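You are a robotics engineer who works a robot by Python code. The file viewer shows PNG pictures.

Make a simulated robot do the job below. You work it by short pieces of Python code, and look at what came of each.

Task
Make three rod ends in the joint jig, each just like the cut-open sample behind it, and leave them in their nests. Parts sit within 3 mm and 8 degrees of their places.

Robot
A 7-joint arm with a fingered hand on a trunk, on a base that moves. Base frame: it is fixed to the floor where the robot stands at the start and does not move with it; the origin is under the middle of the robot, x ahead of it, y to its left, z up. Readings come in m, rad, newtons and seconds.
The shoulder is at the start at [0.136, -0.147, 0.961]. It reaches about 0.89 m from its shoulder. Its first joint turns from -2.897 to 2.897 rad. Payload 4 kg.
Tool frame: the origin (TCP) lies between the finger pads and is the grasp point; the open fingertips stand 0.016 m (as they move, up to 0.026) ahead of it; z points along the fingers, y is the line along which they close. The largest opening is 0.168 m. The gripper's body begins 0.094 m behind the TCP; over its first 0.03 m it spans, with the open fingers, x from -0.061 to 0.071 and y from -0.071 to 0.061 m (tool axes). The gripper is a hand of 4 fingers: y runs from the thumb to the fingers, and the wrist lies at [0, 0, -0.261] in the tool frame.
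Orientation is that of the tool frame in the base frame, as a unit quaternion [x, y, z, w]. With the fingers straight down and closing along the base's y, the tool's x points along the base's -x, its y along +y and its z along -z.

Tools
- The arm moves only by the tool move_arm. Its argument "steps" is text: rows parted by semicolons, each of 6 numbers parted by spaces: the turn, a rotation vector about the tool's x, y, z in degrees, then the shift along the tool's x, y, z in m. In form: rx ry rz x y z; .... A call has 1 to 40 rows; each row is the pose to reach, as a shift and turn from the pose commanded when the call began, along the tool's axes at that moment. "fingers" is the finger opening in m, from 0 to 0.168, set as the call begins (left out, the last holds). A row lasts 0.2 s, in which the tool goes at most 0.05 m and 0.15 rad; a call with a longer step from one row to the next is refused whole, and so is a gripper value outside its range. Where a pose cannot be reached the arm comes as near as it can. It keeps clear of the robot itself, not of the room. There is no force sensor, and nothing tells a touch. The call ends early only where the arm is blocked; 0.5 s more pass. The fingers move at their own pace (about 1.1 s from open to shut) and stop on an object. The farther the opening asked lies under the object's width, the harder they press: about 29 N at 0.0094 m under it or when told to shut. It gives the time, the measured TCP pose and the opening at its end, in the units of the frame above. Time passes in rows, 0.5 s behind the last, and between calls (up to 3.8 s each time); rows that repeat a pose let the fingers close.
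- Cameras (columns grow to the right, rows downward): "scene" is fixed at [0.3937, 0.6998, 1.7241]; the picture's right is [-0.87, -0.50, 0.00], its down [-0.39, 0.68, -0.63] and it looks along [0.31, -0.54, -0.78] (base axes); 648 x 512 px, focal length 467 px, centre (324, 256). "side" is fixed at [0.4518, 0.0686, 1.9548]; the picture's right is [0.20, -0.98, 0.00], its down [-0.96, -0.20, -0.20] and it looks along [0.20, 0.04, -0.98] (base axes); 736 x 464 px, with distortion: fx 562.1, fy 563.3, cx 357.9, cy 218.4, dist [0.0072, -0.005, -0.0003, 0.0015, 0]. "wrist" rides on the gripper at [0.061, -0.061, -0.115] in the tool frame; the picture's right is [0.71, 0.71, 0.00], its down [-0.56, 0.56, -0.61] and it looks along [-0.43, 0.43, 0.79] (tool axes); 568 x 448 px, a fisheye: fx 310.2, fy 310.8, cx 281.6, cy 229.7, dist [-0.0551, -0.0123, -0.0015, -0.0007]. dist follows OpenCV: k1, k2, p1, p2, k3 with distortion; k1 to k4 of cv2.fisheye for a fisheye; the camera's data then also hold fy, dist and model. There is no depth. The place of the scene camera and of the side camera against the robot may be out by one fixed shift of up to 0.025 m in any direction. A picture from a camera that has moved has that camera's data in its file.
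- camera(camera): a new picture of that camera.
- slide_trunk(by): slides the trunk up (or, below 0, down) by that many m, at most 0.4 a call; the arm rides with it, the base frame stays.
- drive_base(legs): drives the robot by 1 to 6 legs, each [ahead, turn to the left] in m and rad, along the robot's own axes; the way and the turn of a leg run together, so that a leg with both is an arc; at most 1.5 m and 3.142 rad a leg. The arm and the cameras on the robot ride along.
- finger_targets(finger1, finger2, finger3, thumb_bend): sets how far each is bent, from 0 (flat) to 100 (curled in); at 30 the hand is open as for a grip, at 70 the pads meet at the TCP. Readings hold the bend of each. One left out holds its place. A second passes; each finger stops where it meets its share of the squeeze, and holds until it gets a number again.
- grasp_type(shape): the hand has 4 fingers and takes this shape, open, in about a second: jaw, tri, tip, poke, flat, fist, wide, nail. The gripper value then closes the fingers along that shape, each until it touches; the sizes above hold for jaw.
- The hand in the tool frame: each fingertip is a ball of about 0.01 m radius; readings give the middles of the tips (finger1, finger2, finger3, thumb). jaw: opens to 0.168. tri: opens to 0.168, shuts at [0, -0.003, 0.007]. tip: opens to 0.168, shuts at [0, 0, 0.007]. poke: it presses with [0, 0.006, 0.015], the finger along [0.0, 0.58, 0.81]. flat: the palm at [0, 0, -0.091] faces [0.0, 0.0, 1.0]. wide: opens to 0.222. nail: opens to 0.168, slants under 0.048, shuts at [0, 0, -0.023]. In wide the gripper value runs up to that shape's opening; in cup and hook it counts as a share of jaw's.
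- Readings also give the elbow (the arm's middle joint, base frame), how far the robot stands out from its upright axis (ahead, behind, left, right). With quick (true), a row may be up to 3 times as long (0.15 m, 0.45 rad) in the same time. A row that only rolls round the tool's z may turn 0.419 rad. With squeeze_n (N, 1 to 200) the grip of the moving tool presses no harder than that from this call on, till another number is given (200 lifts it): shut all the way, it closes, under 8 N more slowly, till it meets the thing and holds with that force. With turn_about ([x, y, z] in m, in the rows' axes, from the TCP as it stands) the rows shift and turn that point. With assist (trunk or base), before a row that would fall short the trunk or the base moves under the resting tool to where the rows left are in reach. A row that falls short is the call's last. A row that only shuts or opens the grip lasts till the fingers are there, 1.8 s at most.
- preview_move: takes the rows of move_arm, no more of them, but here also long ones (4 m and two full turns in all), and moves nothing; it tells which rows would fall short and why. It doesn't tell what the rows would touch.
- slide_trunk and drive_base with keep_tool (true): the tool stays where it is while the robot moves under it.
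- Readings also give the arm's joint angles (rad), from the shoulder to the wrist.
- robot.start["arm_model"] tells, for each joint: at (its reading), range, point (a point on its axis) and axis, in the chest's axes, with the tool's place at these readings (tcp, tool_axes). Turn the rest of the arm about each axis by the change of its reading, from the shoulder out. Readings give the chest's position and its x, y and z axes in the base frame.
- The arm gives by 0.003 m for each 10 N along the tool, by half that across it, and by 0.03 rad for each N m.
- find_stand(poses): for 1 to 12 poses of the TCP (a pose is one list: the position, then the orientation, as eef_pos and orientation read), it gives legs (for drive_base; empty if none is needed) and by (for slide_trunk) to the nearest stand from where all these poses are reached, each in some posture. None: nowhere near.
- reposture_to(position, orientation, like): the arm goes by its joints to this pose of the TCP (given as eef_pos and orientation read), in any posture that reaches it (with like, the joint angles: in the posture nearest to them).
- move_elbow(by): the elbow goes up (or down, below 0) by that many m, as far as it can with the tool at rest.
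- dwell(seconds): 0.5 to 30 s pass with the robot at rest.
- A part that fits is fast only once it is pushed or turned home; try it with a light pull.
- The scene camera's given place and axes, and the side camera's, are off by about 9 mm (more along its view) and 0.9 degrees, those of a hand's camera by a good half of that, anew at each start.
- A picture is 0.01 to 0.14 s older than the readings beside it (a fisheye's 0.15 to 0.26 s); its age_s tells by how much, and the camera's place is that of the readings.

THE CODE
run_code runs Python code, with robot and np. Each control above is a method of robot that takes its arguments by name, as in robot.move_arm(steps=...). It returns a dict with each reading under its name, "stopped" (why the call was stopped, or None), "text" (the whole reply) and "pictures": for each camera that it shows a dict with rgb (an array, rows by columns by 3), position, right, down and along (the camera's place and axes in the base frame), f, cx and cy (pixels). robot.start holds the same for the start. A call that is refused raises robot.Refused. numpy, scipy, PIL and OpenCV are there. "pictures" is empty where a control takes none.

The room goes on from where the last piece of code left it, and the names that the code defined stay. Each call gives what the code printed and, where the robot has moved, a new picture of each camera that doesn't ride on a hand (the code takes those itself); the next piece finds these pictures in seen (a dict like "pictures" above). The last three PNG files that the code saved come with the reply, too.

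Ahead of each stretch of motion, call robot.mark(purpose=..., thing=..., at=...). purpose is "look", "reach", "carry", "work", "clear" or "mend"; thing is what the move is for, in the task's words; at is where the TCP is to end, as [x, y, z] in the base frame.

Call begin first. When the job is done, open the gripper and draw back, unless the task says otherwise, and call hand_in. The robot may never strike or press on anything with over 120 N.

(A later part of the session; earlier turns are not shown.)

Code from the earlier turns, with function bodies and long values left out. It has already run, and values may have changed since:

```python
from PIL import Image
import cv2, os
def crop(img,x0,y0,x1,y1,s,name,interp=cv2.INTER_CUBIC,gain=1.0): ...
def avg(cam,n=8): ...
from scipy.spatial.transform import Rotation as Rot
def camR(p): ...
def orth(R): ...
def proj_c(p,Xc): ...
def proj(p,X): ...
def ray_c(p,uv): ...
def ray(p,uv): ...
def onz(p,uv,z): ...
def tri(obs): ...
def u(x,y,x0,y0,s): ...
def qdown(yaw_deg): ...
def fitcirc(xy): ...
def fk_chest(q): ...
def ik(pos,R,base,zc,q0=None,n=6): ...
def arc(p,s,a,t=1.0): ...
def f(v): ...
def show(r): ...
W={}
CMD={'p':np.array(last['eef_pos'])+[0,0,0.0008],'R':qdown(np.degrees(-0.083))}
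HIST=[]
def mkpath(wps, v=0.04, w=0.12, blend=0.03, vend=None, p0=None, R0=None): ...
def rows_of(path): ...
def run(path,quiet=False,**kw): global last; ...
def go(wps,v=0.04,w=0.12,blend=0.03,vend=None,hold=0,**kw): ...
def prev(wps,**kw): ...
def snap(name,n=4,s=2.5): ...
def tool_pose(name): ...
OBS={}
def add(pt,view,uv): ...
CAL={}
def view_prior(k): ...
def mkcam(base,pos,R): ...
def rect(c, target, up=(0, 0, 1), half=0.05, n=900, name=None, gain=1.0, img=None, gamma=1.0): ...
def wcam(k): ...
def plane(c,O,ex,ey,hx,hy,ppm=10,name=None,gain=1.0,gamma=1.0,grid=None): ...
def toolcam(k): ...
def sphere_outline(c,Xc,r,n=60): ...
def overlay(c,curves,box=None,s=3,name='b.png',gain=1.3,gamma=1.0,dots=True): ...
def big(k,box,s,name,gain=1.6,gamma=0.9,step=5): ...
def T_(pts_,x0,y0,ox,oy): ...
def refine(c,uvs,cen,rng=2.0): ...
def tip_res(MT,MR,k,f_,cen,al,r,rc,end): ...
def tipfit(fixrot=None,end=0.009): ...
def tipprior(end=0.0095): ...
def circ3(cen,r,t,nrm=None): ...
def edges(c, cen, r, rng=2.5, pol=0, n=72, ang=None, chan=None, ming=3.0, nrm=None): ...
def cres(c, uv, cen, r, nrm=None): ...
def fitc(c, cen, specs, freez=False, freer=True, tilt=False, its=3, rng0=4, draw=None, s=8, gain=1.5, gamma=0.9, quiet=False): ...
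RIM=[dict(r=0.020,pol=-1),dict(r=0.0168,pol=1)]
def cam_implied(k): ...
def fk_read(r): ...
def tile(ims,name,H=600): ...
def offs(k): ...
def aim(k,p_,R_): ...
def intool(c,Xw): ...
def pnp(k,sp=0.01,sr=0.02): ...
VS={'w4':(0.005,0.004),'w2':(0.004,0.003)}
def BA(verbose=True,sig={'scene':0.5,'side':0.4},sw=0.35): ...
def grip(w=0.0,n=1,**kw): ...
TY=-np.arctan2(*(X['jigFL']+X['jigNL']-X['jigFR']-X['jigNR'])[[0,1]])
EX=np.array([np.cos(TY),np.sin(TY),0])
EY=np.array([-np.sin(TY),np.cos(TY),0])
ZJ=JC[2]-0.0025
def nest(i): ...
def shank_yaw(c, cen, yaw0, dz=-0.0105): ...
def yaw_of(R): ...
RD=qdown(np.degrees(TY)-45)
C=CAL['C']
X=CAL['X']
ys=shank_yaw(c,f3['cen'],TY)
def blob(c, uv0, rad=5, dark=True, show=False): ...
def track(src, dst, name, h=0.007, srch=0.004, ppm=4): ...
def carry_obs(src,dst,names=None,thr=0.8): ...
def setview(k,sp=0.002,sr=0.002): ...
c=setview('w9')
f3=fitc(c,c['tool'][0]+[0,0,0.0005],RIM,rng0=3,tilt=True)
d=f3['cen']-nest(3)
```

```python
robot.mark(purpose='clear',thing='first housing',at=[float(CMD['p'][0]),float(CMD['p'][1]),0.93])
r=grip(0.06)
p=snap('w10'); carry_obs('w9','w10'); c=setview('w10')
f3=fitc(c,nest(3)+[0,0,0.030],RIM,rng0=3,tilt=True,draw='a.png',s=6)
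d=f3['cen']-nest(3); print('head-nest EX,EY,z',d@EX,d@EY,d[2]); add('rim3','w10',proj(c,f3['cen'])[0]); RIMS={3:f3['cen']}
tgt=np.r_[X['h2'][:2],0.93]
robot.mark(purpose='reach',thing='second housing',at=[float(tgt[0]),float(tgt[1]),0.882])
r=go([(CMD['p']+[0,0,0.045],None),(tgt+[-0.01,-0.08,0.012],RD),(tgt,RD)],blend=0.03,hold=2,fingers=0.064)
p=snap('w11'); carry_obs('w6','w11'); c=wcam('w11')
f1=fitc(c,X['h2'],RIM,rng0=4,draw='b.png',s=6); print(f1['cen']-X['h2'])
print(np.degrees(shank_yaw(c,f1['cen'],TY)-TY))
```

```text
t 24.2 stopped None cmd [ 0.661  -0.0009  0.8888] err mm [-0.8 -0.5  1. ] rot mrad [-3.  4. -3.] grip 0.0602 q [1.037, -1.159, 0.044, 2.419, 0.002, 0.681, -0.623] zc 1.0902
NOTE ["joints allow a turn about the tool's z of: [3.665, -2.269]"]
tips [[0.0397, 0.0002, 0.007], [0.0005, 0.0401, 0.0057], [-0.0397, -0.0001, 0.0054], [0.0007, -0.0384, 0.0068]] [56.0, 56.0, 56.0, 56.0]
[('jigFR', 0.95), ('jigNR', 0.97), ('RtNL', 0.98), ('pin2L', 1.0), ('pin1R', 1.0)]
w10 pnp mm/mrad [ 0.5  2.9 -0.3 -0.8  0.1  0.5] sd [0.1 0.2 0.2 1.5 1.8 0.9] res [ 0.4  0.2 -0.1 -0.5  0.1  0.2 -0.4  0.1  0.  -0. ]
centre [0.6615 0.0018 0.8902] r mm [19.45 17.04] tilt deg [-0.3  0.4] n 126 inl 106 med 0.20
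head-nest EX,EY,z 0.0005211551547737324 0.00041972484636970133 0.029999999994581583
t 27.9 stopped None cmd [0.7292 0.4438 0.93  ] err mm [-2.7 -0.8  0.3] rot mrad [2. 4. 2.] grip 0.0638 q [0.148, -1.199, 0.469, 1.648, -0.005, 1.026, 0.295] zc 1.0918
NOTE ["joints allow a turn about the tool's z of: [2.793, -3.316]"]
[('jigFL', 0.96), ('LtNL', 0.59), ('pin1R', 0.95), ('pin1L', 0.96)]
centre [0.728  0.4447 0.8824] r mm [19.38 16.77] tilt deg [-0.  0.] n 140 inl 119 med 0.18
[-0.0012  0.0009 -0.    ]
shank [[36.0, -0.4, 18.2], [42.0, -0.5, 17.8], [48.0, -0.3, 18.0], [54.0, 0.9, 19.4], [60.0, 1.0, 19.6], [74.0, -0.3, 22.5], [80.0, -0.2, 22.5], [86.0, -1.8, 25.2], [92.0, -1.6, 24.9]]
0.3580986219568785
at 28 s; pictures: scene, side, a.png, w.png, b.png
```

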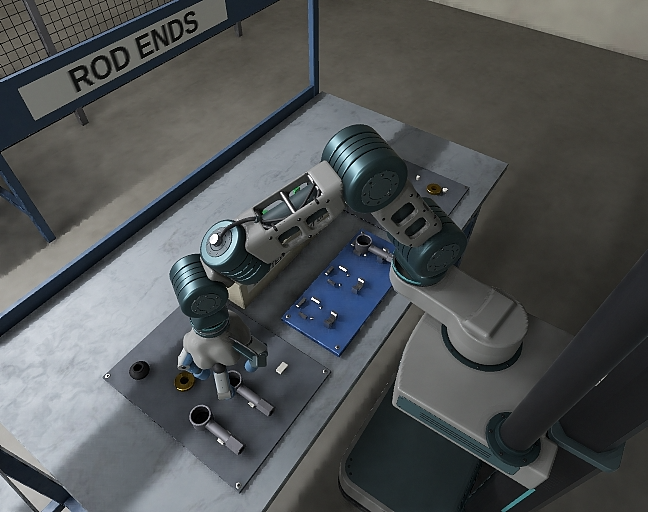

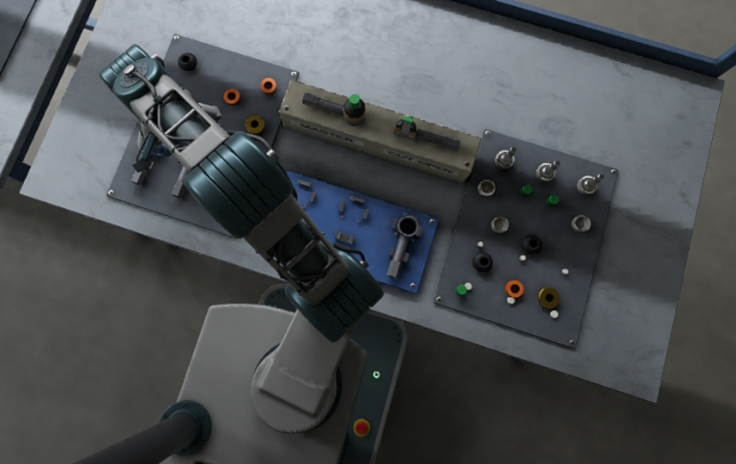

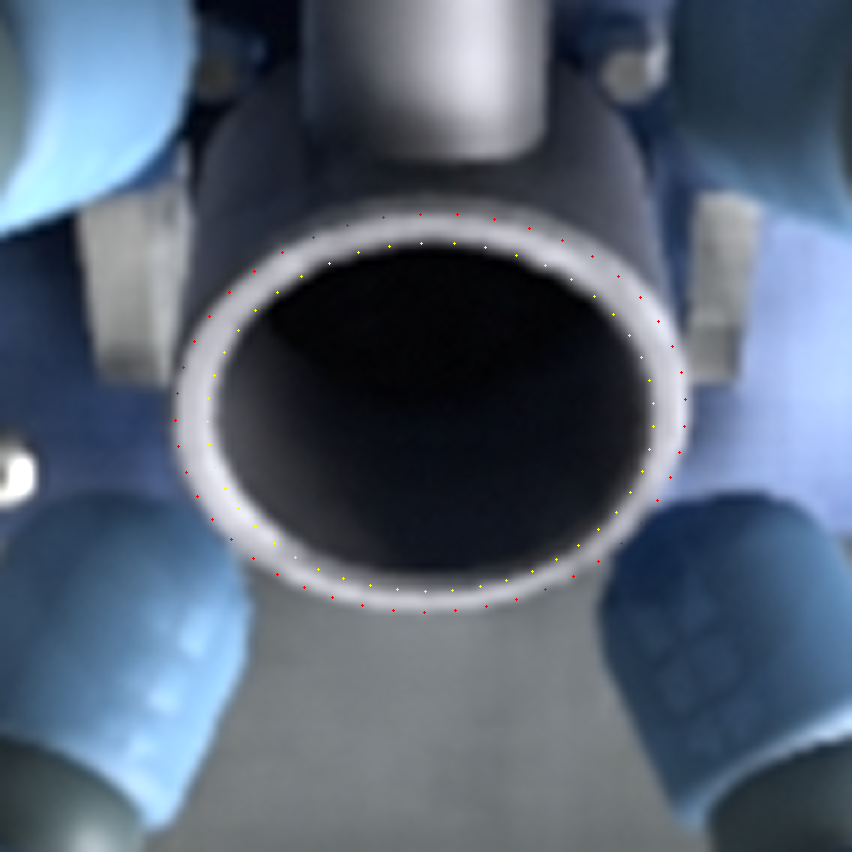

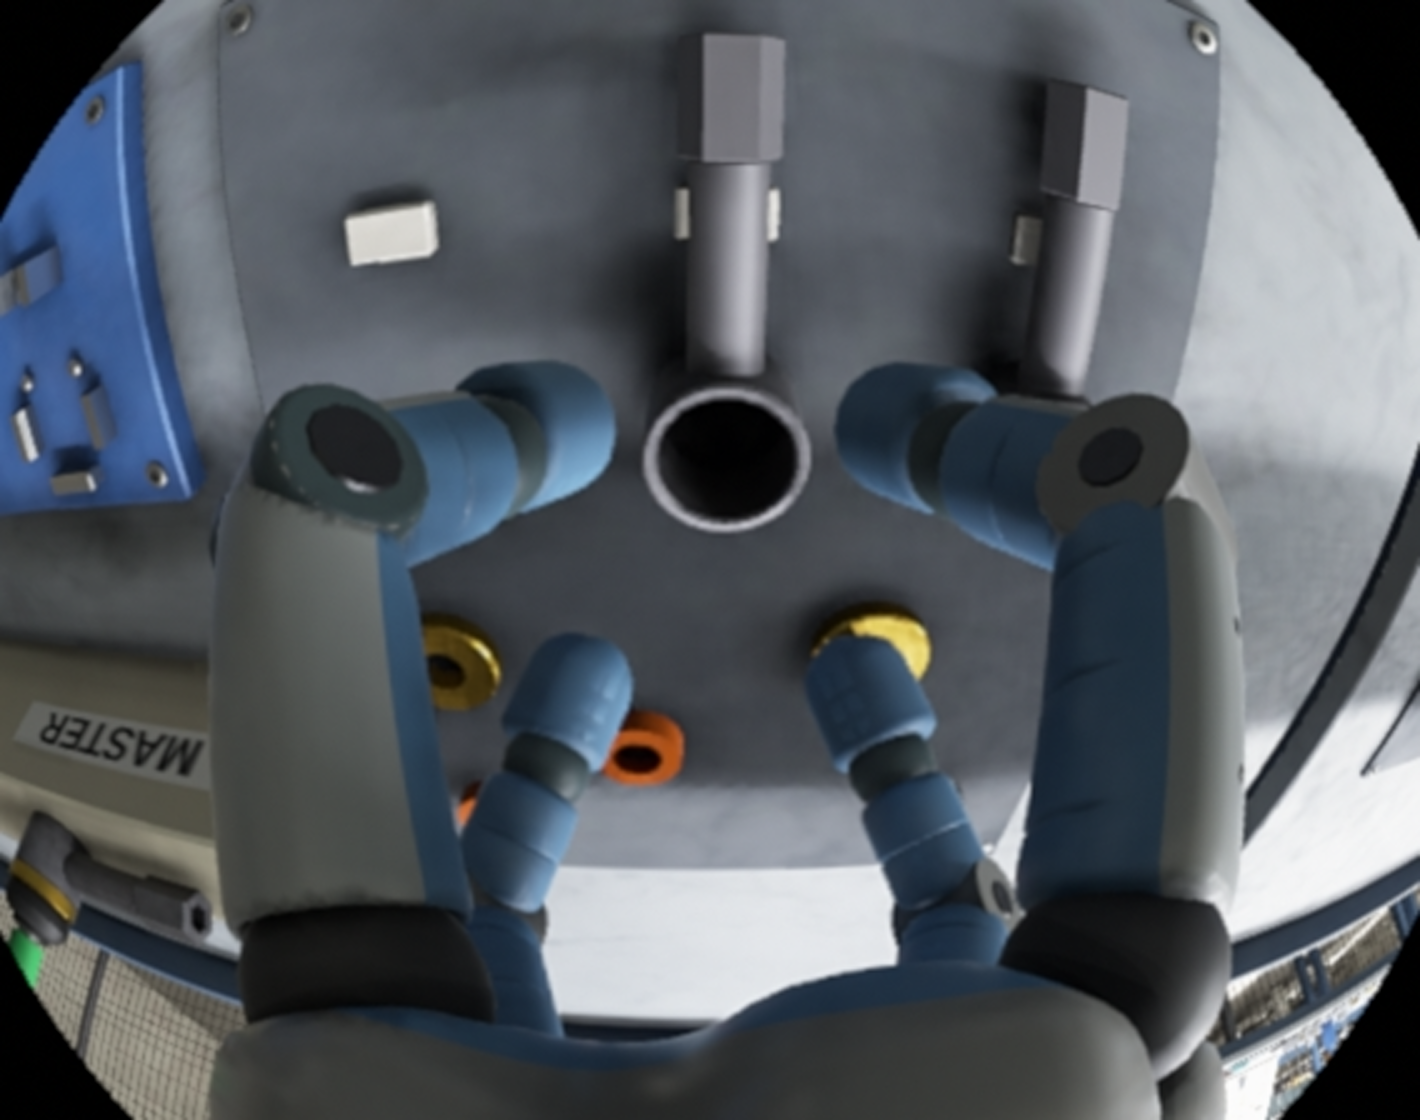

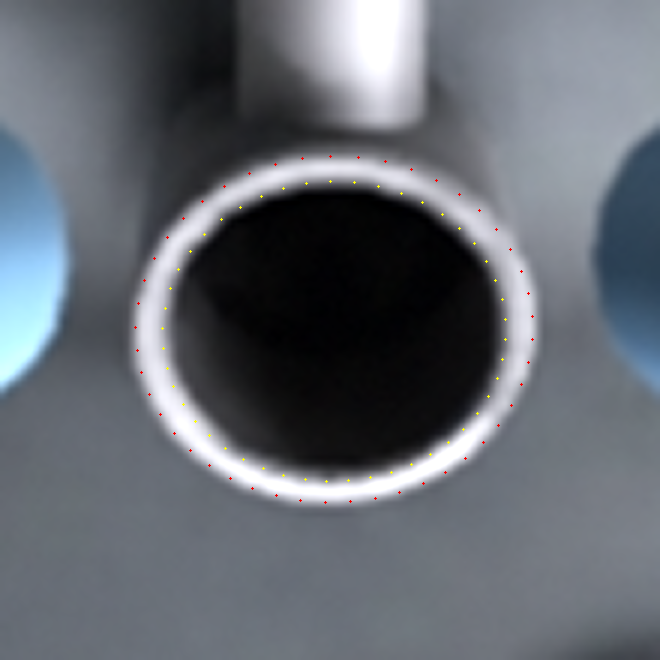

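```python
for k,xy in {'LtNL':(1203,38),'LtNR':(238,20),'jigNL':(94,110)}.items(): add(k,'w11',u(*xy,0,0,2.5))
c=setview('w11')
f1=fitc(c,X['h2'],RIM,rng0=4); add('h2','w11',proj(c,f1['cen'])[0])
hc=f1['cen']; dp,dR=offs('w11'); print(dp)
p1=np.r_[hc[:2],0.8822]-dp*np.array([0.6,0.8,0.5]); R1=qdown(np.degrees(TY)-45)
r=go([(p1+[0,0,0.025],R1),(p1,R1)],v=0.02,blend=0.012,fingers=0.056,hold=1)
p=snap('w12'); carry_obs('w11','w12'); c=setview('w12')
f2=fitc(c,hc,RIM,rng0=4); print('rel',f2['cen']-c['tool'][0],f2['cen']-hc)
```

```text
w11 pnp mm/mrad [ 1.5 -0.5 -0.1  2.5  0.6 -0.3] sd [0.2 0.4 0.3 1.6 1.8 1. ] res [ 0.1  0.1  0.1  0.2  0.3  0.  -0.4  0.3  0.1 -0.3  0.2 -0.5]
centre [0.7294 0.4443 0.8824] r mm [19.37 16.75] tilt deg [-0.  0.] n 140 inl 119 med 0.17
[-0.     -0.0014  0.0005]
t 29.5 stopped None cmd [0.7294 0.4455 0.882 ] err mm [-0.3 -2.4 -2.3] rot mrad [2. 4. 2.] grip 0.0548 q [0.154, -1.204, 0.56, 1.689, -0.005, 0.89, 0.295] zc 1.0918
NOTE ["joints allow a turn about the tool's z of: [2.793, -3.316]"]
[('jigFL', 0.97), ('LtNL', 0.3), ('LtNR', 0)]
w12 pnp mm/mrad [ 0.1 -0.8  1.2 -0.2  0.   0. ] sd [0.8 1.6 1.1 2.  2.  2. ] res [-0.  0.]
centre [0.7296 0.4448 0.8824] r mm [19.24 16.99] tilt deg [-0.  0.] n 121 inl 108 med 0.14
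rel [0.0005 0.0017 0.001 ] [ 0.0002  0.0004 -0.    ]
at 29 s; pictures: scene, side, w.png
```

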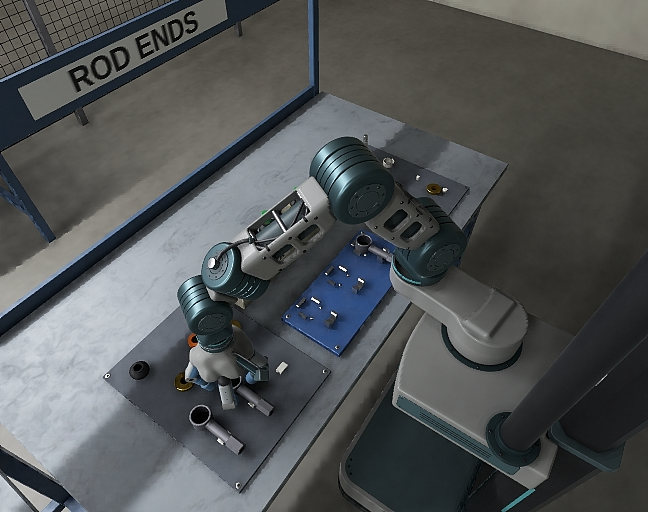

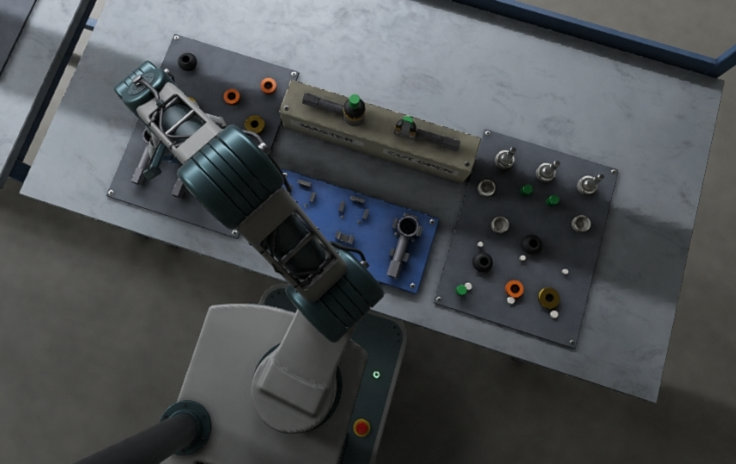

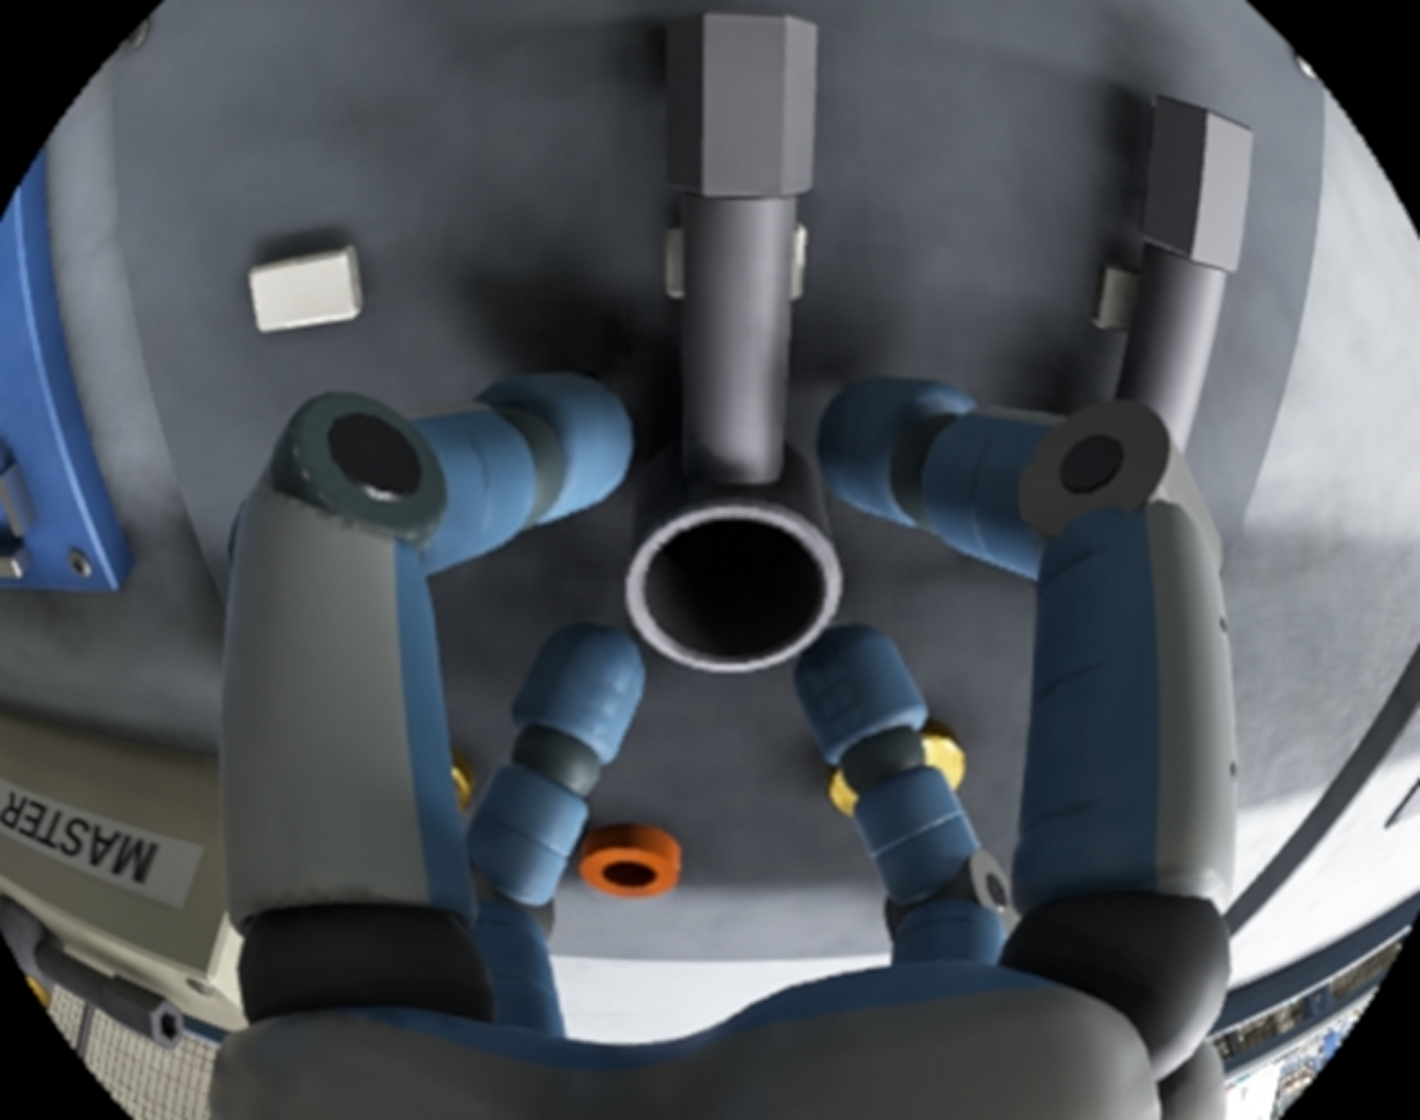

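```python
r=grip(0.0)
Rp=qdown(np.degrees(TY)-45.4)
tgt=nest(2)+[0,0,0.030+0.014]-0.001*EY
robot.mark(purpose='carry',thing='second housing',at=[float(x) for x in nest(2)+[0,0,0.03]])
r=go([(CMD['p']+[0,0,0.045],None),(tgt+[0.003,0.02,0.024],Rp),(tgt,Rp)],blend=0.025,hold=2); print(r['fingertips'])
p=snap('w13'); c=wcam('w13')
f3=fitc(c,c['tool'][0]+[0,0,0.001],RIM,rng0=4,tilt=True); print(intool(c,f3['cen']))
def marks(k,names=None,name='a.png'):
    c=wcam(k); nm=names or [n for n in CAL['X'] if n[:3] in('pin','jig','RtN','LtN','RtF','LtF')]
    im=overlay(c,[],s=2.5,name=None,gain=1.2)
    for n in nm:
        q=(proj(c,CAL['X'][n])[0]+.5)*2.5-.5; cv2.circle(im,(int(q[0]),int(q[1])),2,(255,0,0),-1); cv2.putText(im,n,(int(q[0])+10,int(q[1])-10),0,0.45,(255,255,0),1)
    Image.fromarray(im).save(name)
marks('w13',name='w.png')
```

```text
t 30.6 stopped None cmd [0.7294 0.4455 0.882 ] err mm [ 0.1 -2.6 -2. ] rot mrad [4. 3. 2.] grip 0.0356 q [0.154, -1.203, 0.56, 1.689, -0.003, 0.89, 0.295] zc 1.0918
NOTE ["joints allow a turn about the tool's z of: [2.793, -3.316]"]
tips [[0.0305, 0.0008, 0.0069], [-0.0004, 0.0277, 0.0065], [-0.0248, 0.0005, 0.0071], [0.0003, -0.028, 0.0072]] [60.0, 62.0, 63.0, 61.0]
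t 33.8 stopped None cmd [0.6726 0.1092 0.9042] err mm [ 0.1  1.7 -0.1] rot mrad [ 4. -2.  0.] grip 0.0365 q [0.84, -1.328, 0.009, 2.391, -0.003, 0.738, -0.262] zc 1.0895
NOTE ["joints allow a turn about the tool's z of: [3.316, -2.618]"]
[[0.028, 0.0008, 0.0066], [-0.0002, 0.0251, 0.006], [-0.0233, 0.0, 0.0057], [-0.0001, -0.0264, 0.0051]]
centre [0.6747 0.1127 0.9048] r mm [19.68 16.66] tilt deg [-1.9 -0.8] n 102 inl 83 med 0.24
[ 0.0003  0.0029 -0.001 ]
at 34 s; pictures: scene, side, w.png
```

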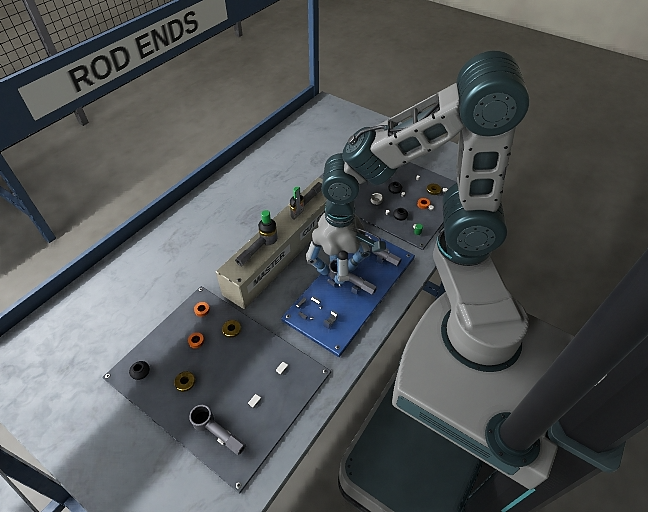

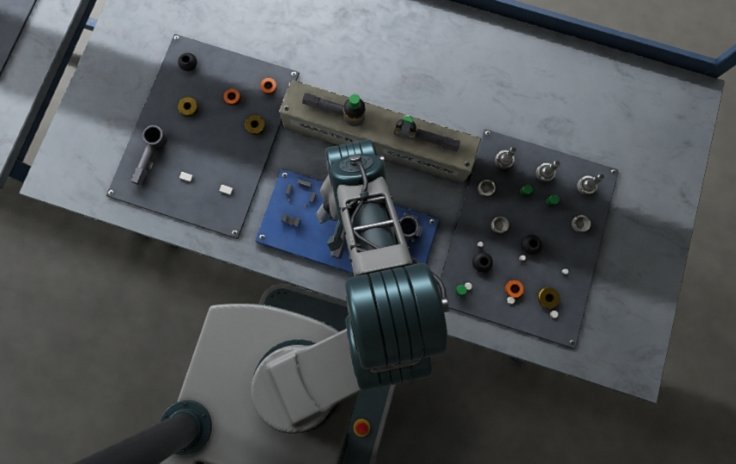

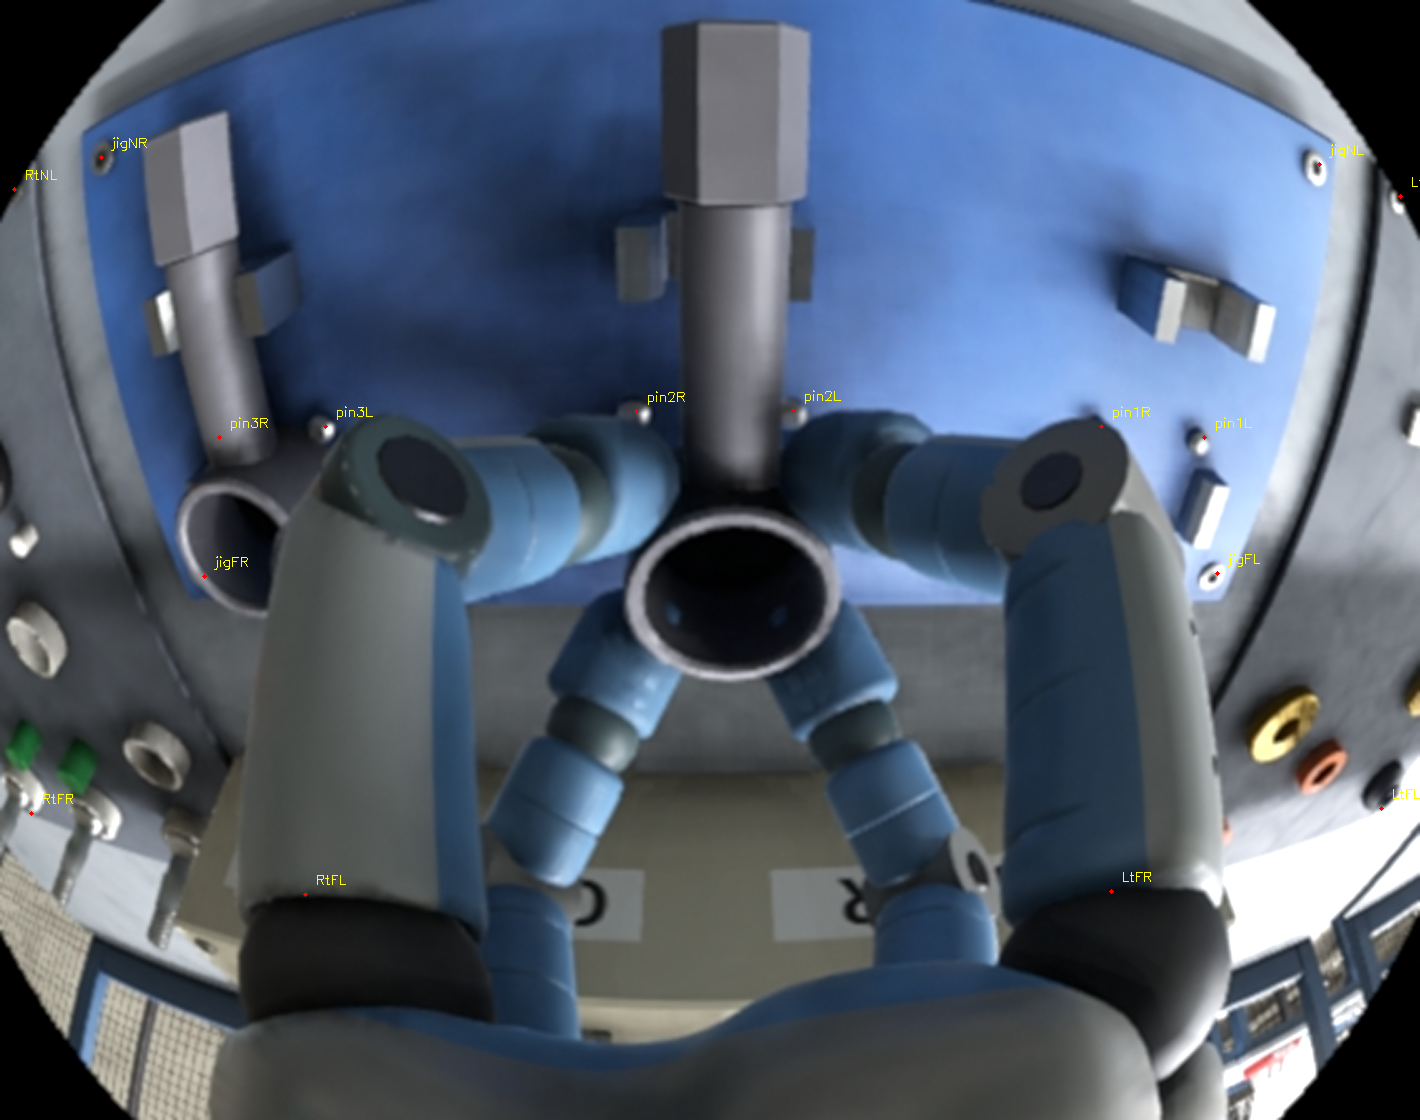

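```python
from scipy import ndimage as ndi
def patch(c,P0,h,ppm=6):
    n=int(2*h*1000*ppm); g=(np.arange(n)+.5)/ppm/1000-h; A,B=np.meshgrid(g,g)
    uv=proj(c,np.array(P0)+A.reshape(-1,1)*EX+B.reshape(-1,1)*EY).astype(np.float32).reshape(n,n,2)
    return cv2.remap(c['rgbf'].astype(np.float32),uv[...,0],uv[...,1],cv2.INTER_CUBIC),A,B
def loc(c,name,srch=0.003):
    P0=CAL['X'][name].copy()
    if name.startswith('pin'):
        for it in range(3):
            im,A,B=patch(c,P0,0.008); rho=np.hypot(A,B)
            g=(im[...,0]+4)/(im[...,2]+4); bg=np.median(g[rho>0.0065])
            w=np.clip((g-bg-0.10)/(0.85-bg-0.10),0,1)*(rho<0.0065)
            if w.sum()<10: return None,0,im
            P0=P0+EX*(w*A).sum()/w.sum()+EY*(w*B).sum()/w.sum()
        area=w.sum()/36; sx=np.sqrt((w*A*A).sum()/w.sum()); sy=np.sqrt((w*B*B).sum()/w.sum())
        q=float(24<area<62 and min(sx,sy)>0.00135 and (w[rho>0.0058]>0.5).mean()<0.05)
    else:
        im,A,B=patch(c,P0,0.009); L=np.log(im.mean(2)+10)
        dog=ndi.gaussian_filter(L,6*2.2)-ndi.gaussian_filter(L,6*1.0); dog[np.hypot(A,B)>srch]=-9
        j=np.unravel_index(dog.argmax(),dog.shape); P0=P0+EX*A[j]+EY*B[j]
        q=float(dog[j]>0.08 and np.hypot(A[j],B[j])<srch-0.0003); im,A,B=patch(c,P0,0.008)
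    return proj(c,P0)[0],q,im
def relocate(k,names,addit=True):
    c=wcam(k); ims=[]
    for n in names:
        uv,q,im=loc(c,n); im=np.clip(im*1.4,0,255).astype(np.uint8).copy(); m=im.shape[0]//2
        cv2.circle(im,(m,m),1,(255,0,0),-1); cv2.putText(im,k+' '+n,(1,10),0,0.35,(255,255,0) if q else (255,0,0),1); ims.append(cv2.resize(im,(96,96)))
        if q and addit: add(n,k,uv)
        elif addit and k in OBS.get(n,{}): del OBS[n][k]
    return ims
def mosaic(ims,name,w=12,s=1.4):
    ims=ims+[np.zeros_like(ims[0])]*(-len(ims)%w); a=np.vstack([np.hstack(ims[i:i+w]) for i in range(0,len(ims),w)])
    Image.fromarray(cv2.resize(a,None,fx=s,fy=s)).save(name)
for k,xy in {'jigNR':(102,159),'jigNL':(1316,168),'pin3L':(322,429),'pin1L':(1198,441),'jigFL':(1212,576)}.items(): add(k,'w13',u(*xy,0,0,2.5))
setview('w13')
add('jigFL','w12',OBS['jigFL']['w12']); 
ims=[]
for k in W:
    nm=[n for n in OBS if k in OBS[n] and n[:3] in('pin','jig','RtN','LtN')]
    if k in('w0',): continue
    ims+=relocate(k,nm)
mosaic(ims,'a.png')
for k in ('w1','w3','w5','w6'): VS[k]=(0.0012,0.0015)
VS['w0']=(0.001,0.0012); VS['w12']=(0.002,0.002)
BA(('pin','jig','h')); C=CAL['C']; X=CAL['X']
```

```text
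w13 pnp mm/mrad [-0.9  1.4  0.7 -0.1  0.5  2.8] sd [0.2 0.3 0.2 1.7 1.7 0.9] res [-0.1 -0.3 -0.2  0.3 -0.4  0.3  0.5 -0.3  0.3  0. ]
code37:19: RuntimeWarning: invalid value encountered in log
  im,A,B=patch(c,P0,0.009); L=np.log(im.mean(2)+10)
mount [-0.7 -3.9  4.5  9.1  0.8 -4.4] sd [0.5 0.5 1.3 1.5 1.2 0.9]
w0 11 rms 0.39 max 0.87 seat2 [ 0.1  0.   0.8 -0.2 -0.2 -0.1]
w1 20 rms 0.36 max 0.72 pin3R [ 0.2 -1.5 -0.3 -0.9 -0.1 -0.4]
w10 4 rms 0.10 max 0.15 jigFR [ 0.1  1.7 -0.8 -0.3 -0.   0.6]
w11 6 rms 0.10 max 0.14 pin1R [ 1.3 -0.4 -0.6  1.1 -0.1 -0.8]
w12 1 rms 0.03 max 0.03 jigFL [-0.3 -0.7  0.9 -0.2  0.  -0. ]
w13 4 rms 0.22 max 0.37 pin1L [-1.2  0.9  0.4 -0.3 -0.   2.8]
w2 12 rms 0.25 max 0.56 pin2L [1.4 0.6 0.8 2.7 2.5 3.7]
w3 10 rms 0.27 max 0.48 pin1L [ 0.3  0.  -0.1  0.7 -0.4 -0.6]
w4 5 rms 0.11 max 0.17 orL1 [ 0.   0.7  3.7 -2.1 -0.1 -0.3]
w5 5 rms 0.15 max 0.23 pin1L [-0.1  0.1  0.8  0.1 -0.   0.4]
w6 6 rms 0.14 max 0.26 LtNL [-0.7 -0.4 -1.1  0.5  0.7 -0.6]
w7 10 rms 0.27 max 0.49 stud3 [-0.5  1.2 -0.2 -1.2 -2.6 -0.6]
w8 4 rms 0.14 max 0.22 jigNR [ 0.   0.9 -0.7 -0.4  0.  -0.7]
w9 4 rms 0.11 max 0.14 jigFR [ 0.8  1.  -0.6 -0.5 -0.1  0.4]
scene 44 rms 0.43 max 1.15 peg4 
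side 46 rms 0.33 max 0.89 jigFR 
jigNL [0.5875 0.2723 0.8626] [0.8 0.7 1.4]
jigFL [0.7171 0.2579 0.8626] [0.7 0.7 1.4]
jigFR [ 0.6837 -0.0456  0.8626] [0.8 0.7 1.4]
jigNR [ 0.5541 -0.0307  0.8625] [0.7 0.7 1.4]
h1 [0.7383 0.5279 0.8824] [0.9 1.1 1.5]
h2 [0.729  0.4444 0.8823] [0.9 0.9 1.5]
h3 [0.7203 0.3594 0.8823] [0.9 1.  1.5]
pin3R [ 0.6415 -0.0146  0.8636] [0.7 0.7 1.4]
pin3L [0.6453 0.0194 0.8637] [0.7 0.7 1.4]
pin2R [0.6537 0.0944 0.8638] [0.7 0.7 1.4]
pin2L [0.6576 0.1284 0.8638] [0.7 0.7 1.4]
pin1R [0.6658 0.2038 0.8638] [0.7 0.7 1.4]
pin1L [0.6695 0.2378 0.8637] [0.7 0.7 1.4]
at 34 s; pictures: a.png
```

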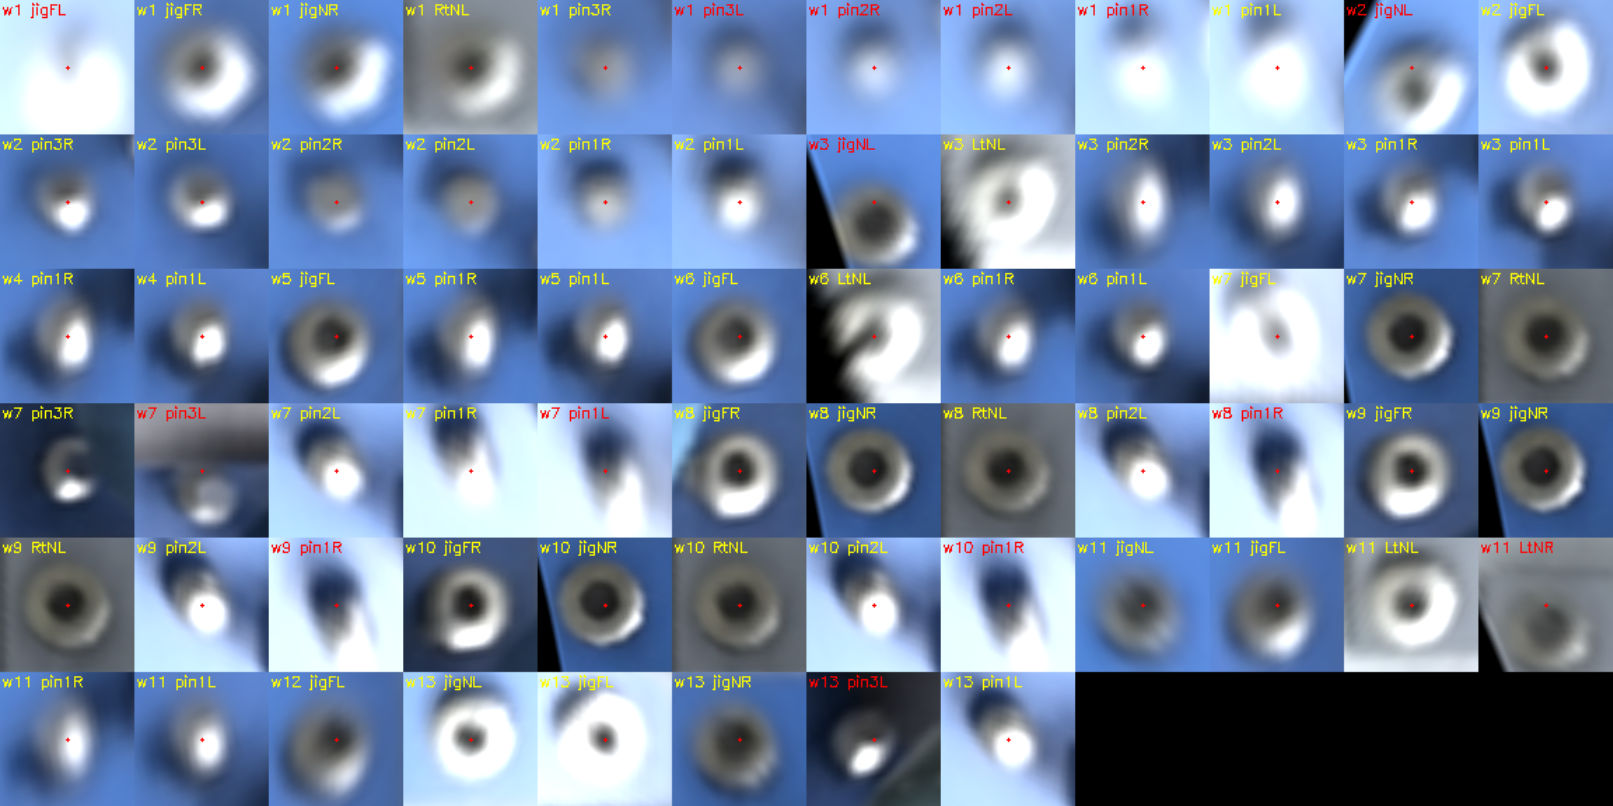

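```python
JC=np.mean([X[k] for k in ('jigNL','jigFL','jigFR','jigNR')],0)
def nest(i):
    m=(X['pin%dL'%i]+X['pin%dR'%i])/2; return np.r_[(m+0.0174*EX)[:2],ZJ]
c=C['w13']
f3=fitc(c,c['tool'][0]+[0.002,0.002,0.001],RIM,rng0=4,tilt=True,freez=False,draw='a.png',s=7)
d=f3['cen']-nest(2); print('head-nest EX,EY,z',d@EX,d@EY,d[2]); ys=shank_yaw(c,f3['cen'],TY); print(np.degrees(ys-TY))
print('fork centre',(onz(c,[u(617,262,0,0,2.5),u(814,265,0,0,2.5)],0.881).mean(0)-nest(2))@np.array([EX,EY]).T)
print('pins centre',(onz(c,[u(634,413,0,0,2.5),u(793,413,0,0,2.5)],0.8637).mean(0)-nest(2))@np.array([EX,EY]).T)
plane(c,f3['cen']-[0,0,0.0105]-0.04*EX,-EY,EX,0.04,0.07,ppm=7,gain=1.6,grid=0.005,name='b.png');
```

```text
centre [0.6741 0.1133 0.9052] r mm [19.58 17.23] tilt deg [-1.1 -0.1] n 126 inl 106 med 0.14
head-nest EX,EY,z 0.0007077009326207878 0.0038756344338563495 0.04498710929172167
shank [[36.0, 1.1, 20.0], [42.0, -0.5, 16.6], [48.0, -0.6, 17.5], [54.0, -0.5, 17.4], [60.0, -1.5, 19.0], [74.0, -0.8, 22.1], [80.0, -0.8, 22.0], [86.0, -0.8, 21.9], [92.0, -0.8, 22.1]]
0.587649020647066
fork centre [-0.0562  0.0005]
pins centre [-0.0181  0.0006]
at 34 s; pictures: a.png, b.png
```

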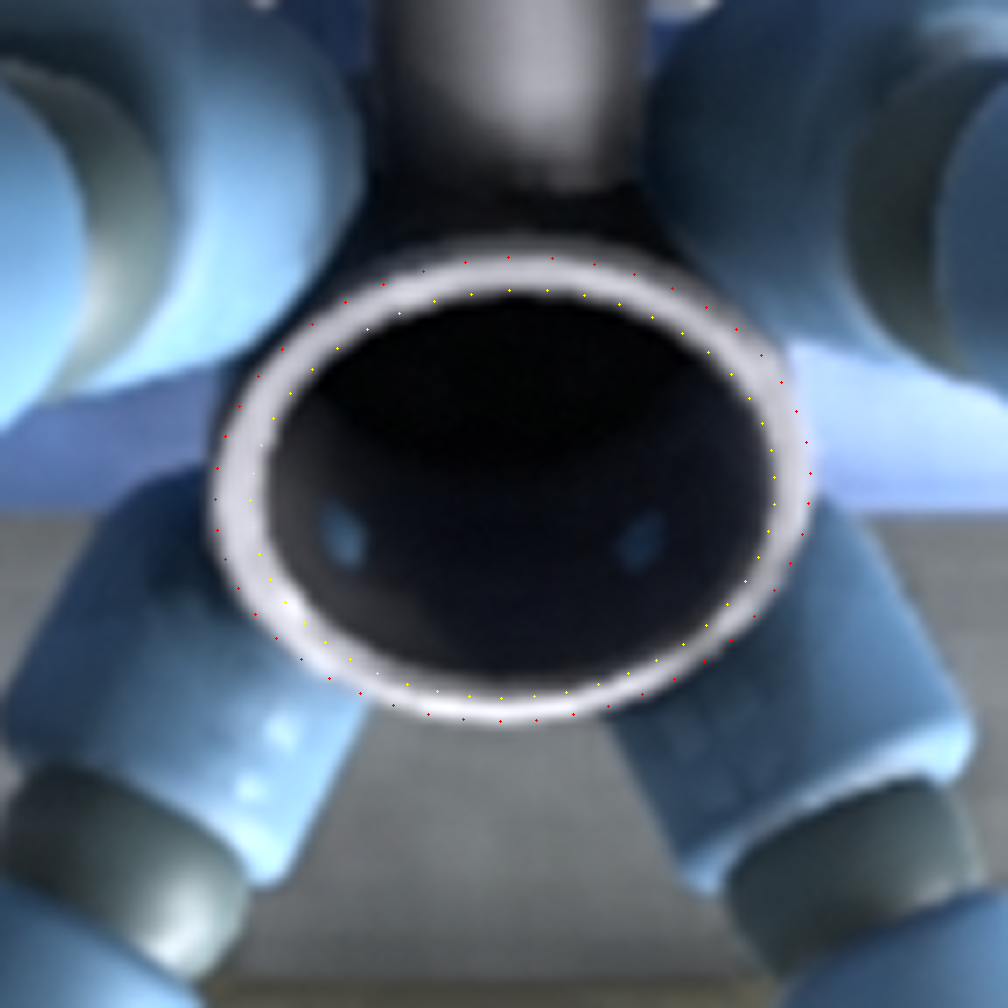

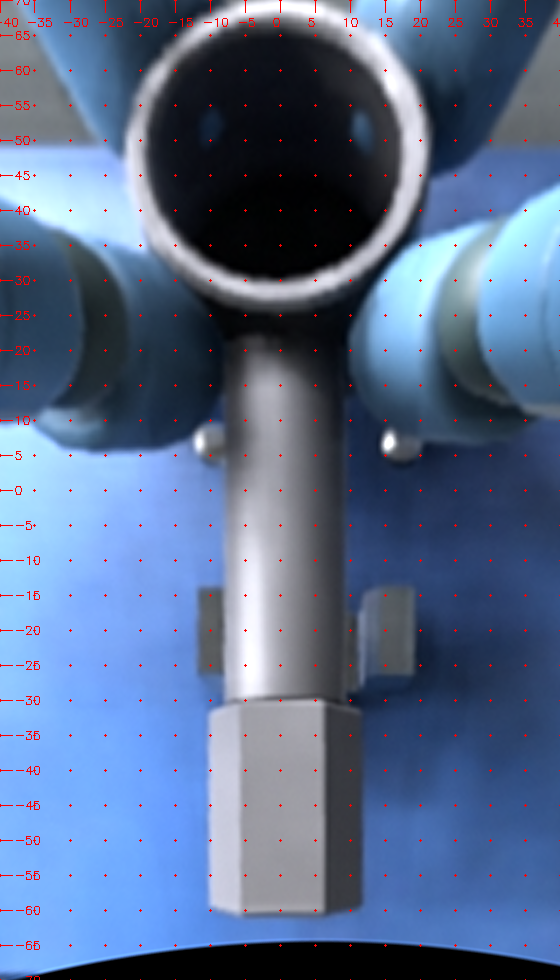

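```python
p1=CMD['p']-0.0005*EX-0.0035*EY
r=go([(p1+[0,0,-0.003],None),(p1+[0,0,-0.0085],None)],v=0.005,blend=0.002,hold=2)
p=snap('w14'); carry_obs('w13','w14'); c=setview('w14')
def inhand_rim(c,**kw):
    f=fitc(c,c['tool'][0]+[0.001,0.001,0.001],RIM,rng0=5,its=4,quiet=True)
    s=18.2/(f['r'].mean()*1000); cen=c['position']+(f['cen']-c['position'])*s
    print('rim',cen,'r',f['r']*1000,'in tool',intool(c,cen)); return cen
cen=inhand_rim(c); d=cen-nest(2); print('head-nest EX,EY,z',d@EX,d@EY,d[2],'tool-cmd',c['tool'][0]-CMD['p'])
```

```text
t 35.6 stopped None cmd [0.6717 0.1058 0.8957] err mm [-0.2 -0.2  0.7] rot mrad [ 4. -2.  0.] grip 0.0362 q [0.845, -1.319, 0.028, 2.402, -0.002, 0.709, -0.278] zc 1.0895
NOTE ["joints allow a turn about the tool's z of: [3.316, -2.618]"]
[('jigNL', 0.99), ('jigFL', 0.96), ('jigNR', 0.98), ('pin1L', 0.99)]
w14 pnp mm/mrad [ 0.5  1.3 -0.2  0.1 -0.1 -1.4] sd [0.2 0.3 0.3 1.8 1.8 0.9] res [-0.1  0.2 -0.1  0.2 -0.  -0.1  0.1 -0.3]
rim [0.6733 0.1087 0.8983] r [19.5285 17.2752] in tool [ 0.0004  0.0023 -0.0022]
head-nest EX,EY,z 0.00047046919526455507 -0.0007708803093136532 0.038112581790934685 tool-cmd [0.0001 0.0012 0.0004]
at 36 s; pictures: scene, side, w.png
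```

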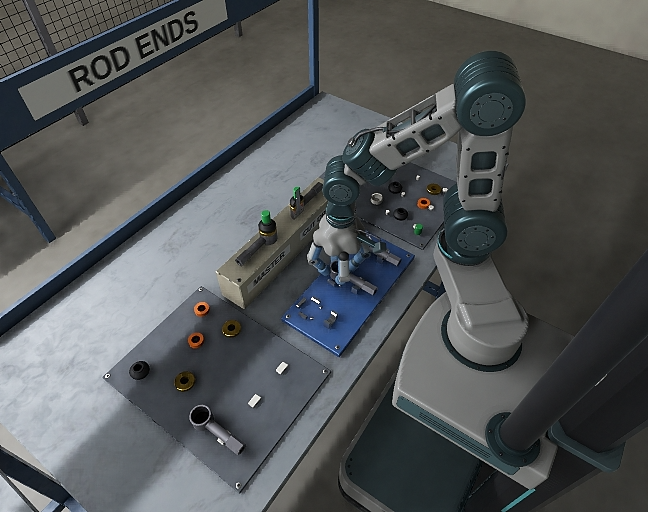

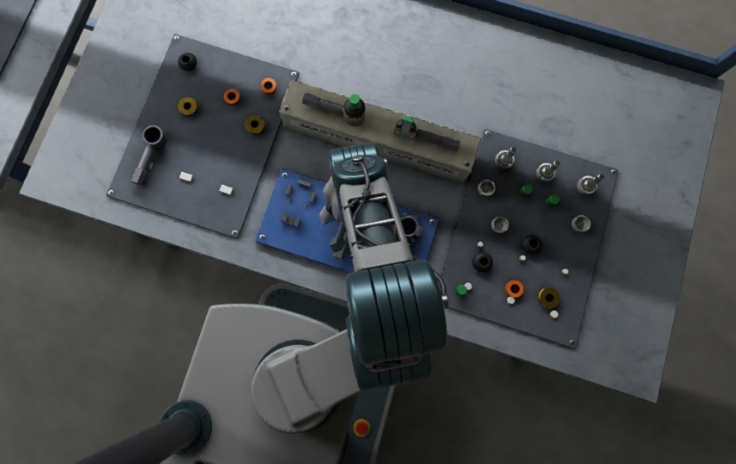

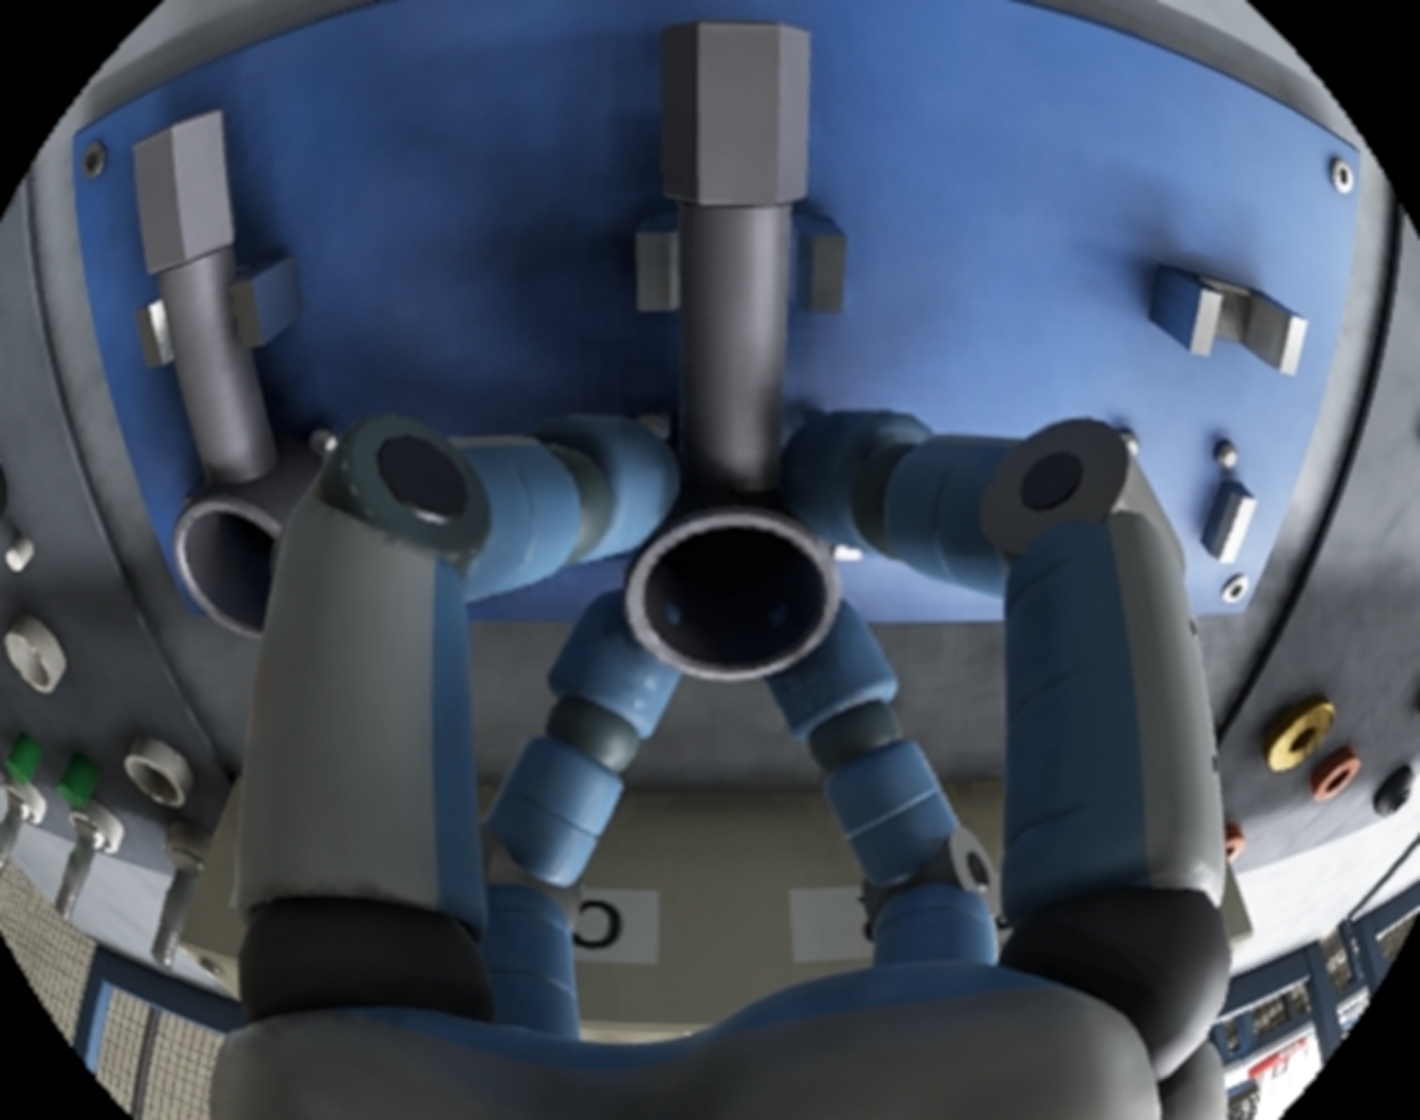

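```python
p1=CMD['p']-0.0005*EX+0.0012*EY
r=go([(p1+[0,0,-0.002],None),(p1+[0,0,-0.0088],None)],v=0.004,blend=0.002,hold=1)
p=snap('w15'); carry_obs('w14','w15'); c=setview('w15')
cen=inhand_rim(c); d=cen-nest(2); print('head-nest EX,EY,z',d@EX,d@EY,d[2],'tool-cmd',c['tool'][0]-CMD['p'])
if d[2]<0.0315:
    robot.mark(purpose='clear',thing='second housing',at=[float(CMD['p'][0]),float(CMD['p'][1]),0.93])
    r=grip(0.06)
    p=snap('w16'); carry_obs('w15','w16'); c=setview('w16')
    f3=fitc(c,nest(2)+[0,0,0.030],RIM,rng0=3,tilt=True,draw='a.png',s=6)
    d=f3['cen']-nest(2); print('head-nest EX,EY,z',d@EX,d@EY,d[2]); add('rim2','w16',proj(c,f3['cen'])[0]); RIMS[2]=f3['cen']
    if np.abs(f3['tilt']).max()<0.035:
        tgt=np.r_[X['h1'][:2],0.93]
        robot.mark(purpose='reach',thing='third housing',at=[float(tgt[0]),float(tgt[1]),0.882])
        r=go([(CMD['p']+[0,0,0.045],None),(tgt+[-0.01,-0.08,0.012],RD),(tgt,RD)],blend=0.03,vend=0.007,hold=2,fingers=0.064)
        p=snap('w17'); c=wcam('w17')
        f1=fitc(c,X['h1'],RIM,rng0=4); print(f1['cen']-X['h1'])
        print(np.degrees(shank_yaw(c,f1['cen'],TY)-TY)); marks('w17',name='w.png')
```

```text
t 37.3 stopped None cmd [0.6713 0.107  0.8869] err mm [-0.6 -0.2  3.7] rot mrad [ 5. -4. -0.] grip 0.0362 q [0.841, -1.321, 0.045, 2.416, -0.003, 0.675, -0.271] zc 1.0895
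NOTE ["joints allow a turn about the tool's z of: [3.316, -2.618]"]
[('jigNL', 0.99), ('jigFL', 0.97), ('jigNR', 0.99), ('pin1L', 0.99)]
w15 pnp mm/mrad [ 0.3  2.  -0.8  0.2 -0.3 -0.9] sd [0.2 0.3 0.3 1.7 1.7 0.9] res [-0.1  0.2 -0.1  0.3  0.  -0.   0.2 -0.5]
rim [0.6726 0.1102 0.8919] r [19.5644 17.2425] in tool [ 0.0003  0.0022 -0.0022]
head-nest EX,EY,z -0.0004699841292786944 0.0006157865955769546 0.03165918115455002 tool-cmd [-0.0003  0.0015  0.0028]
at 37 s; pictures: scene, side, w.png
```

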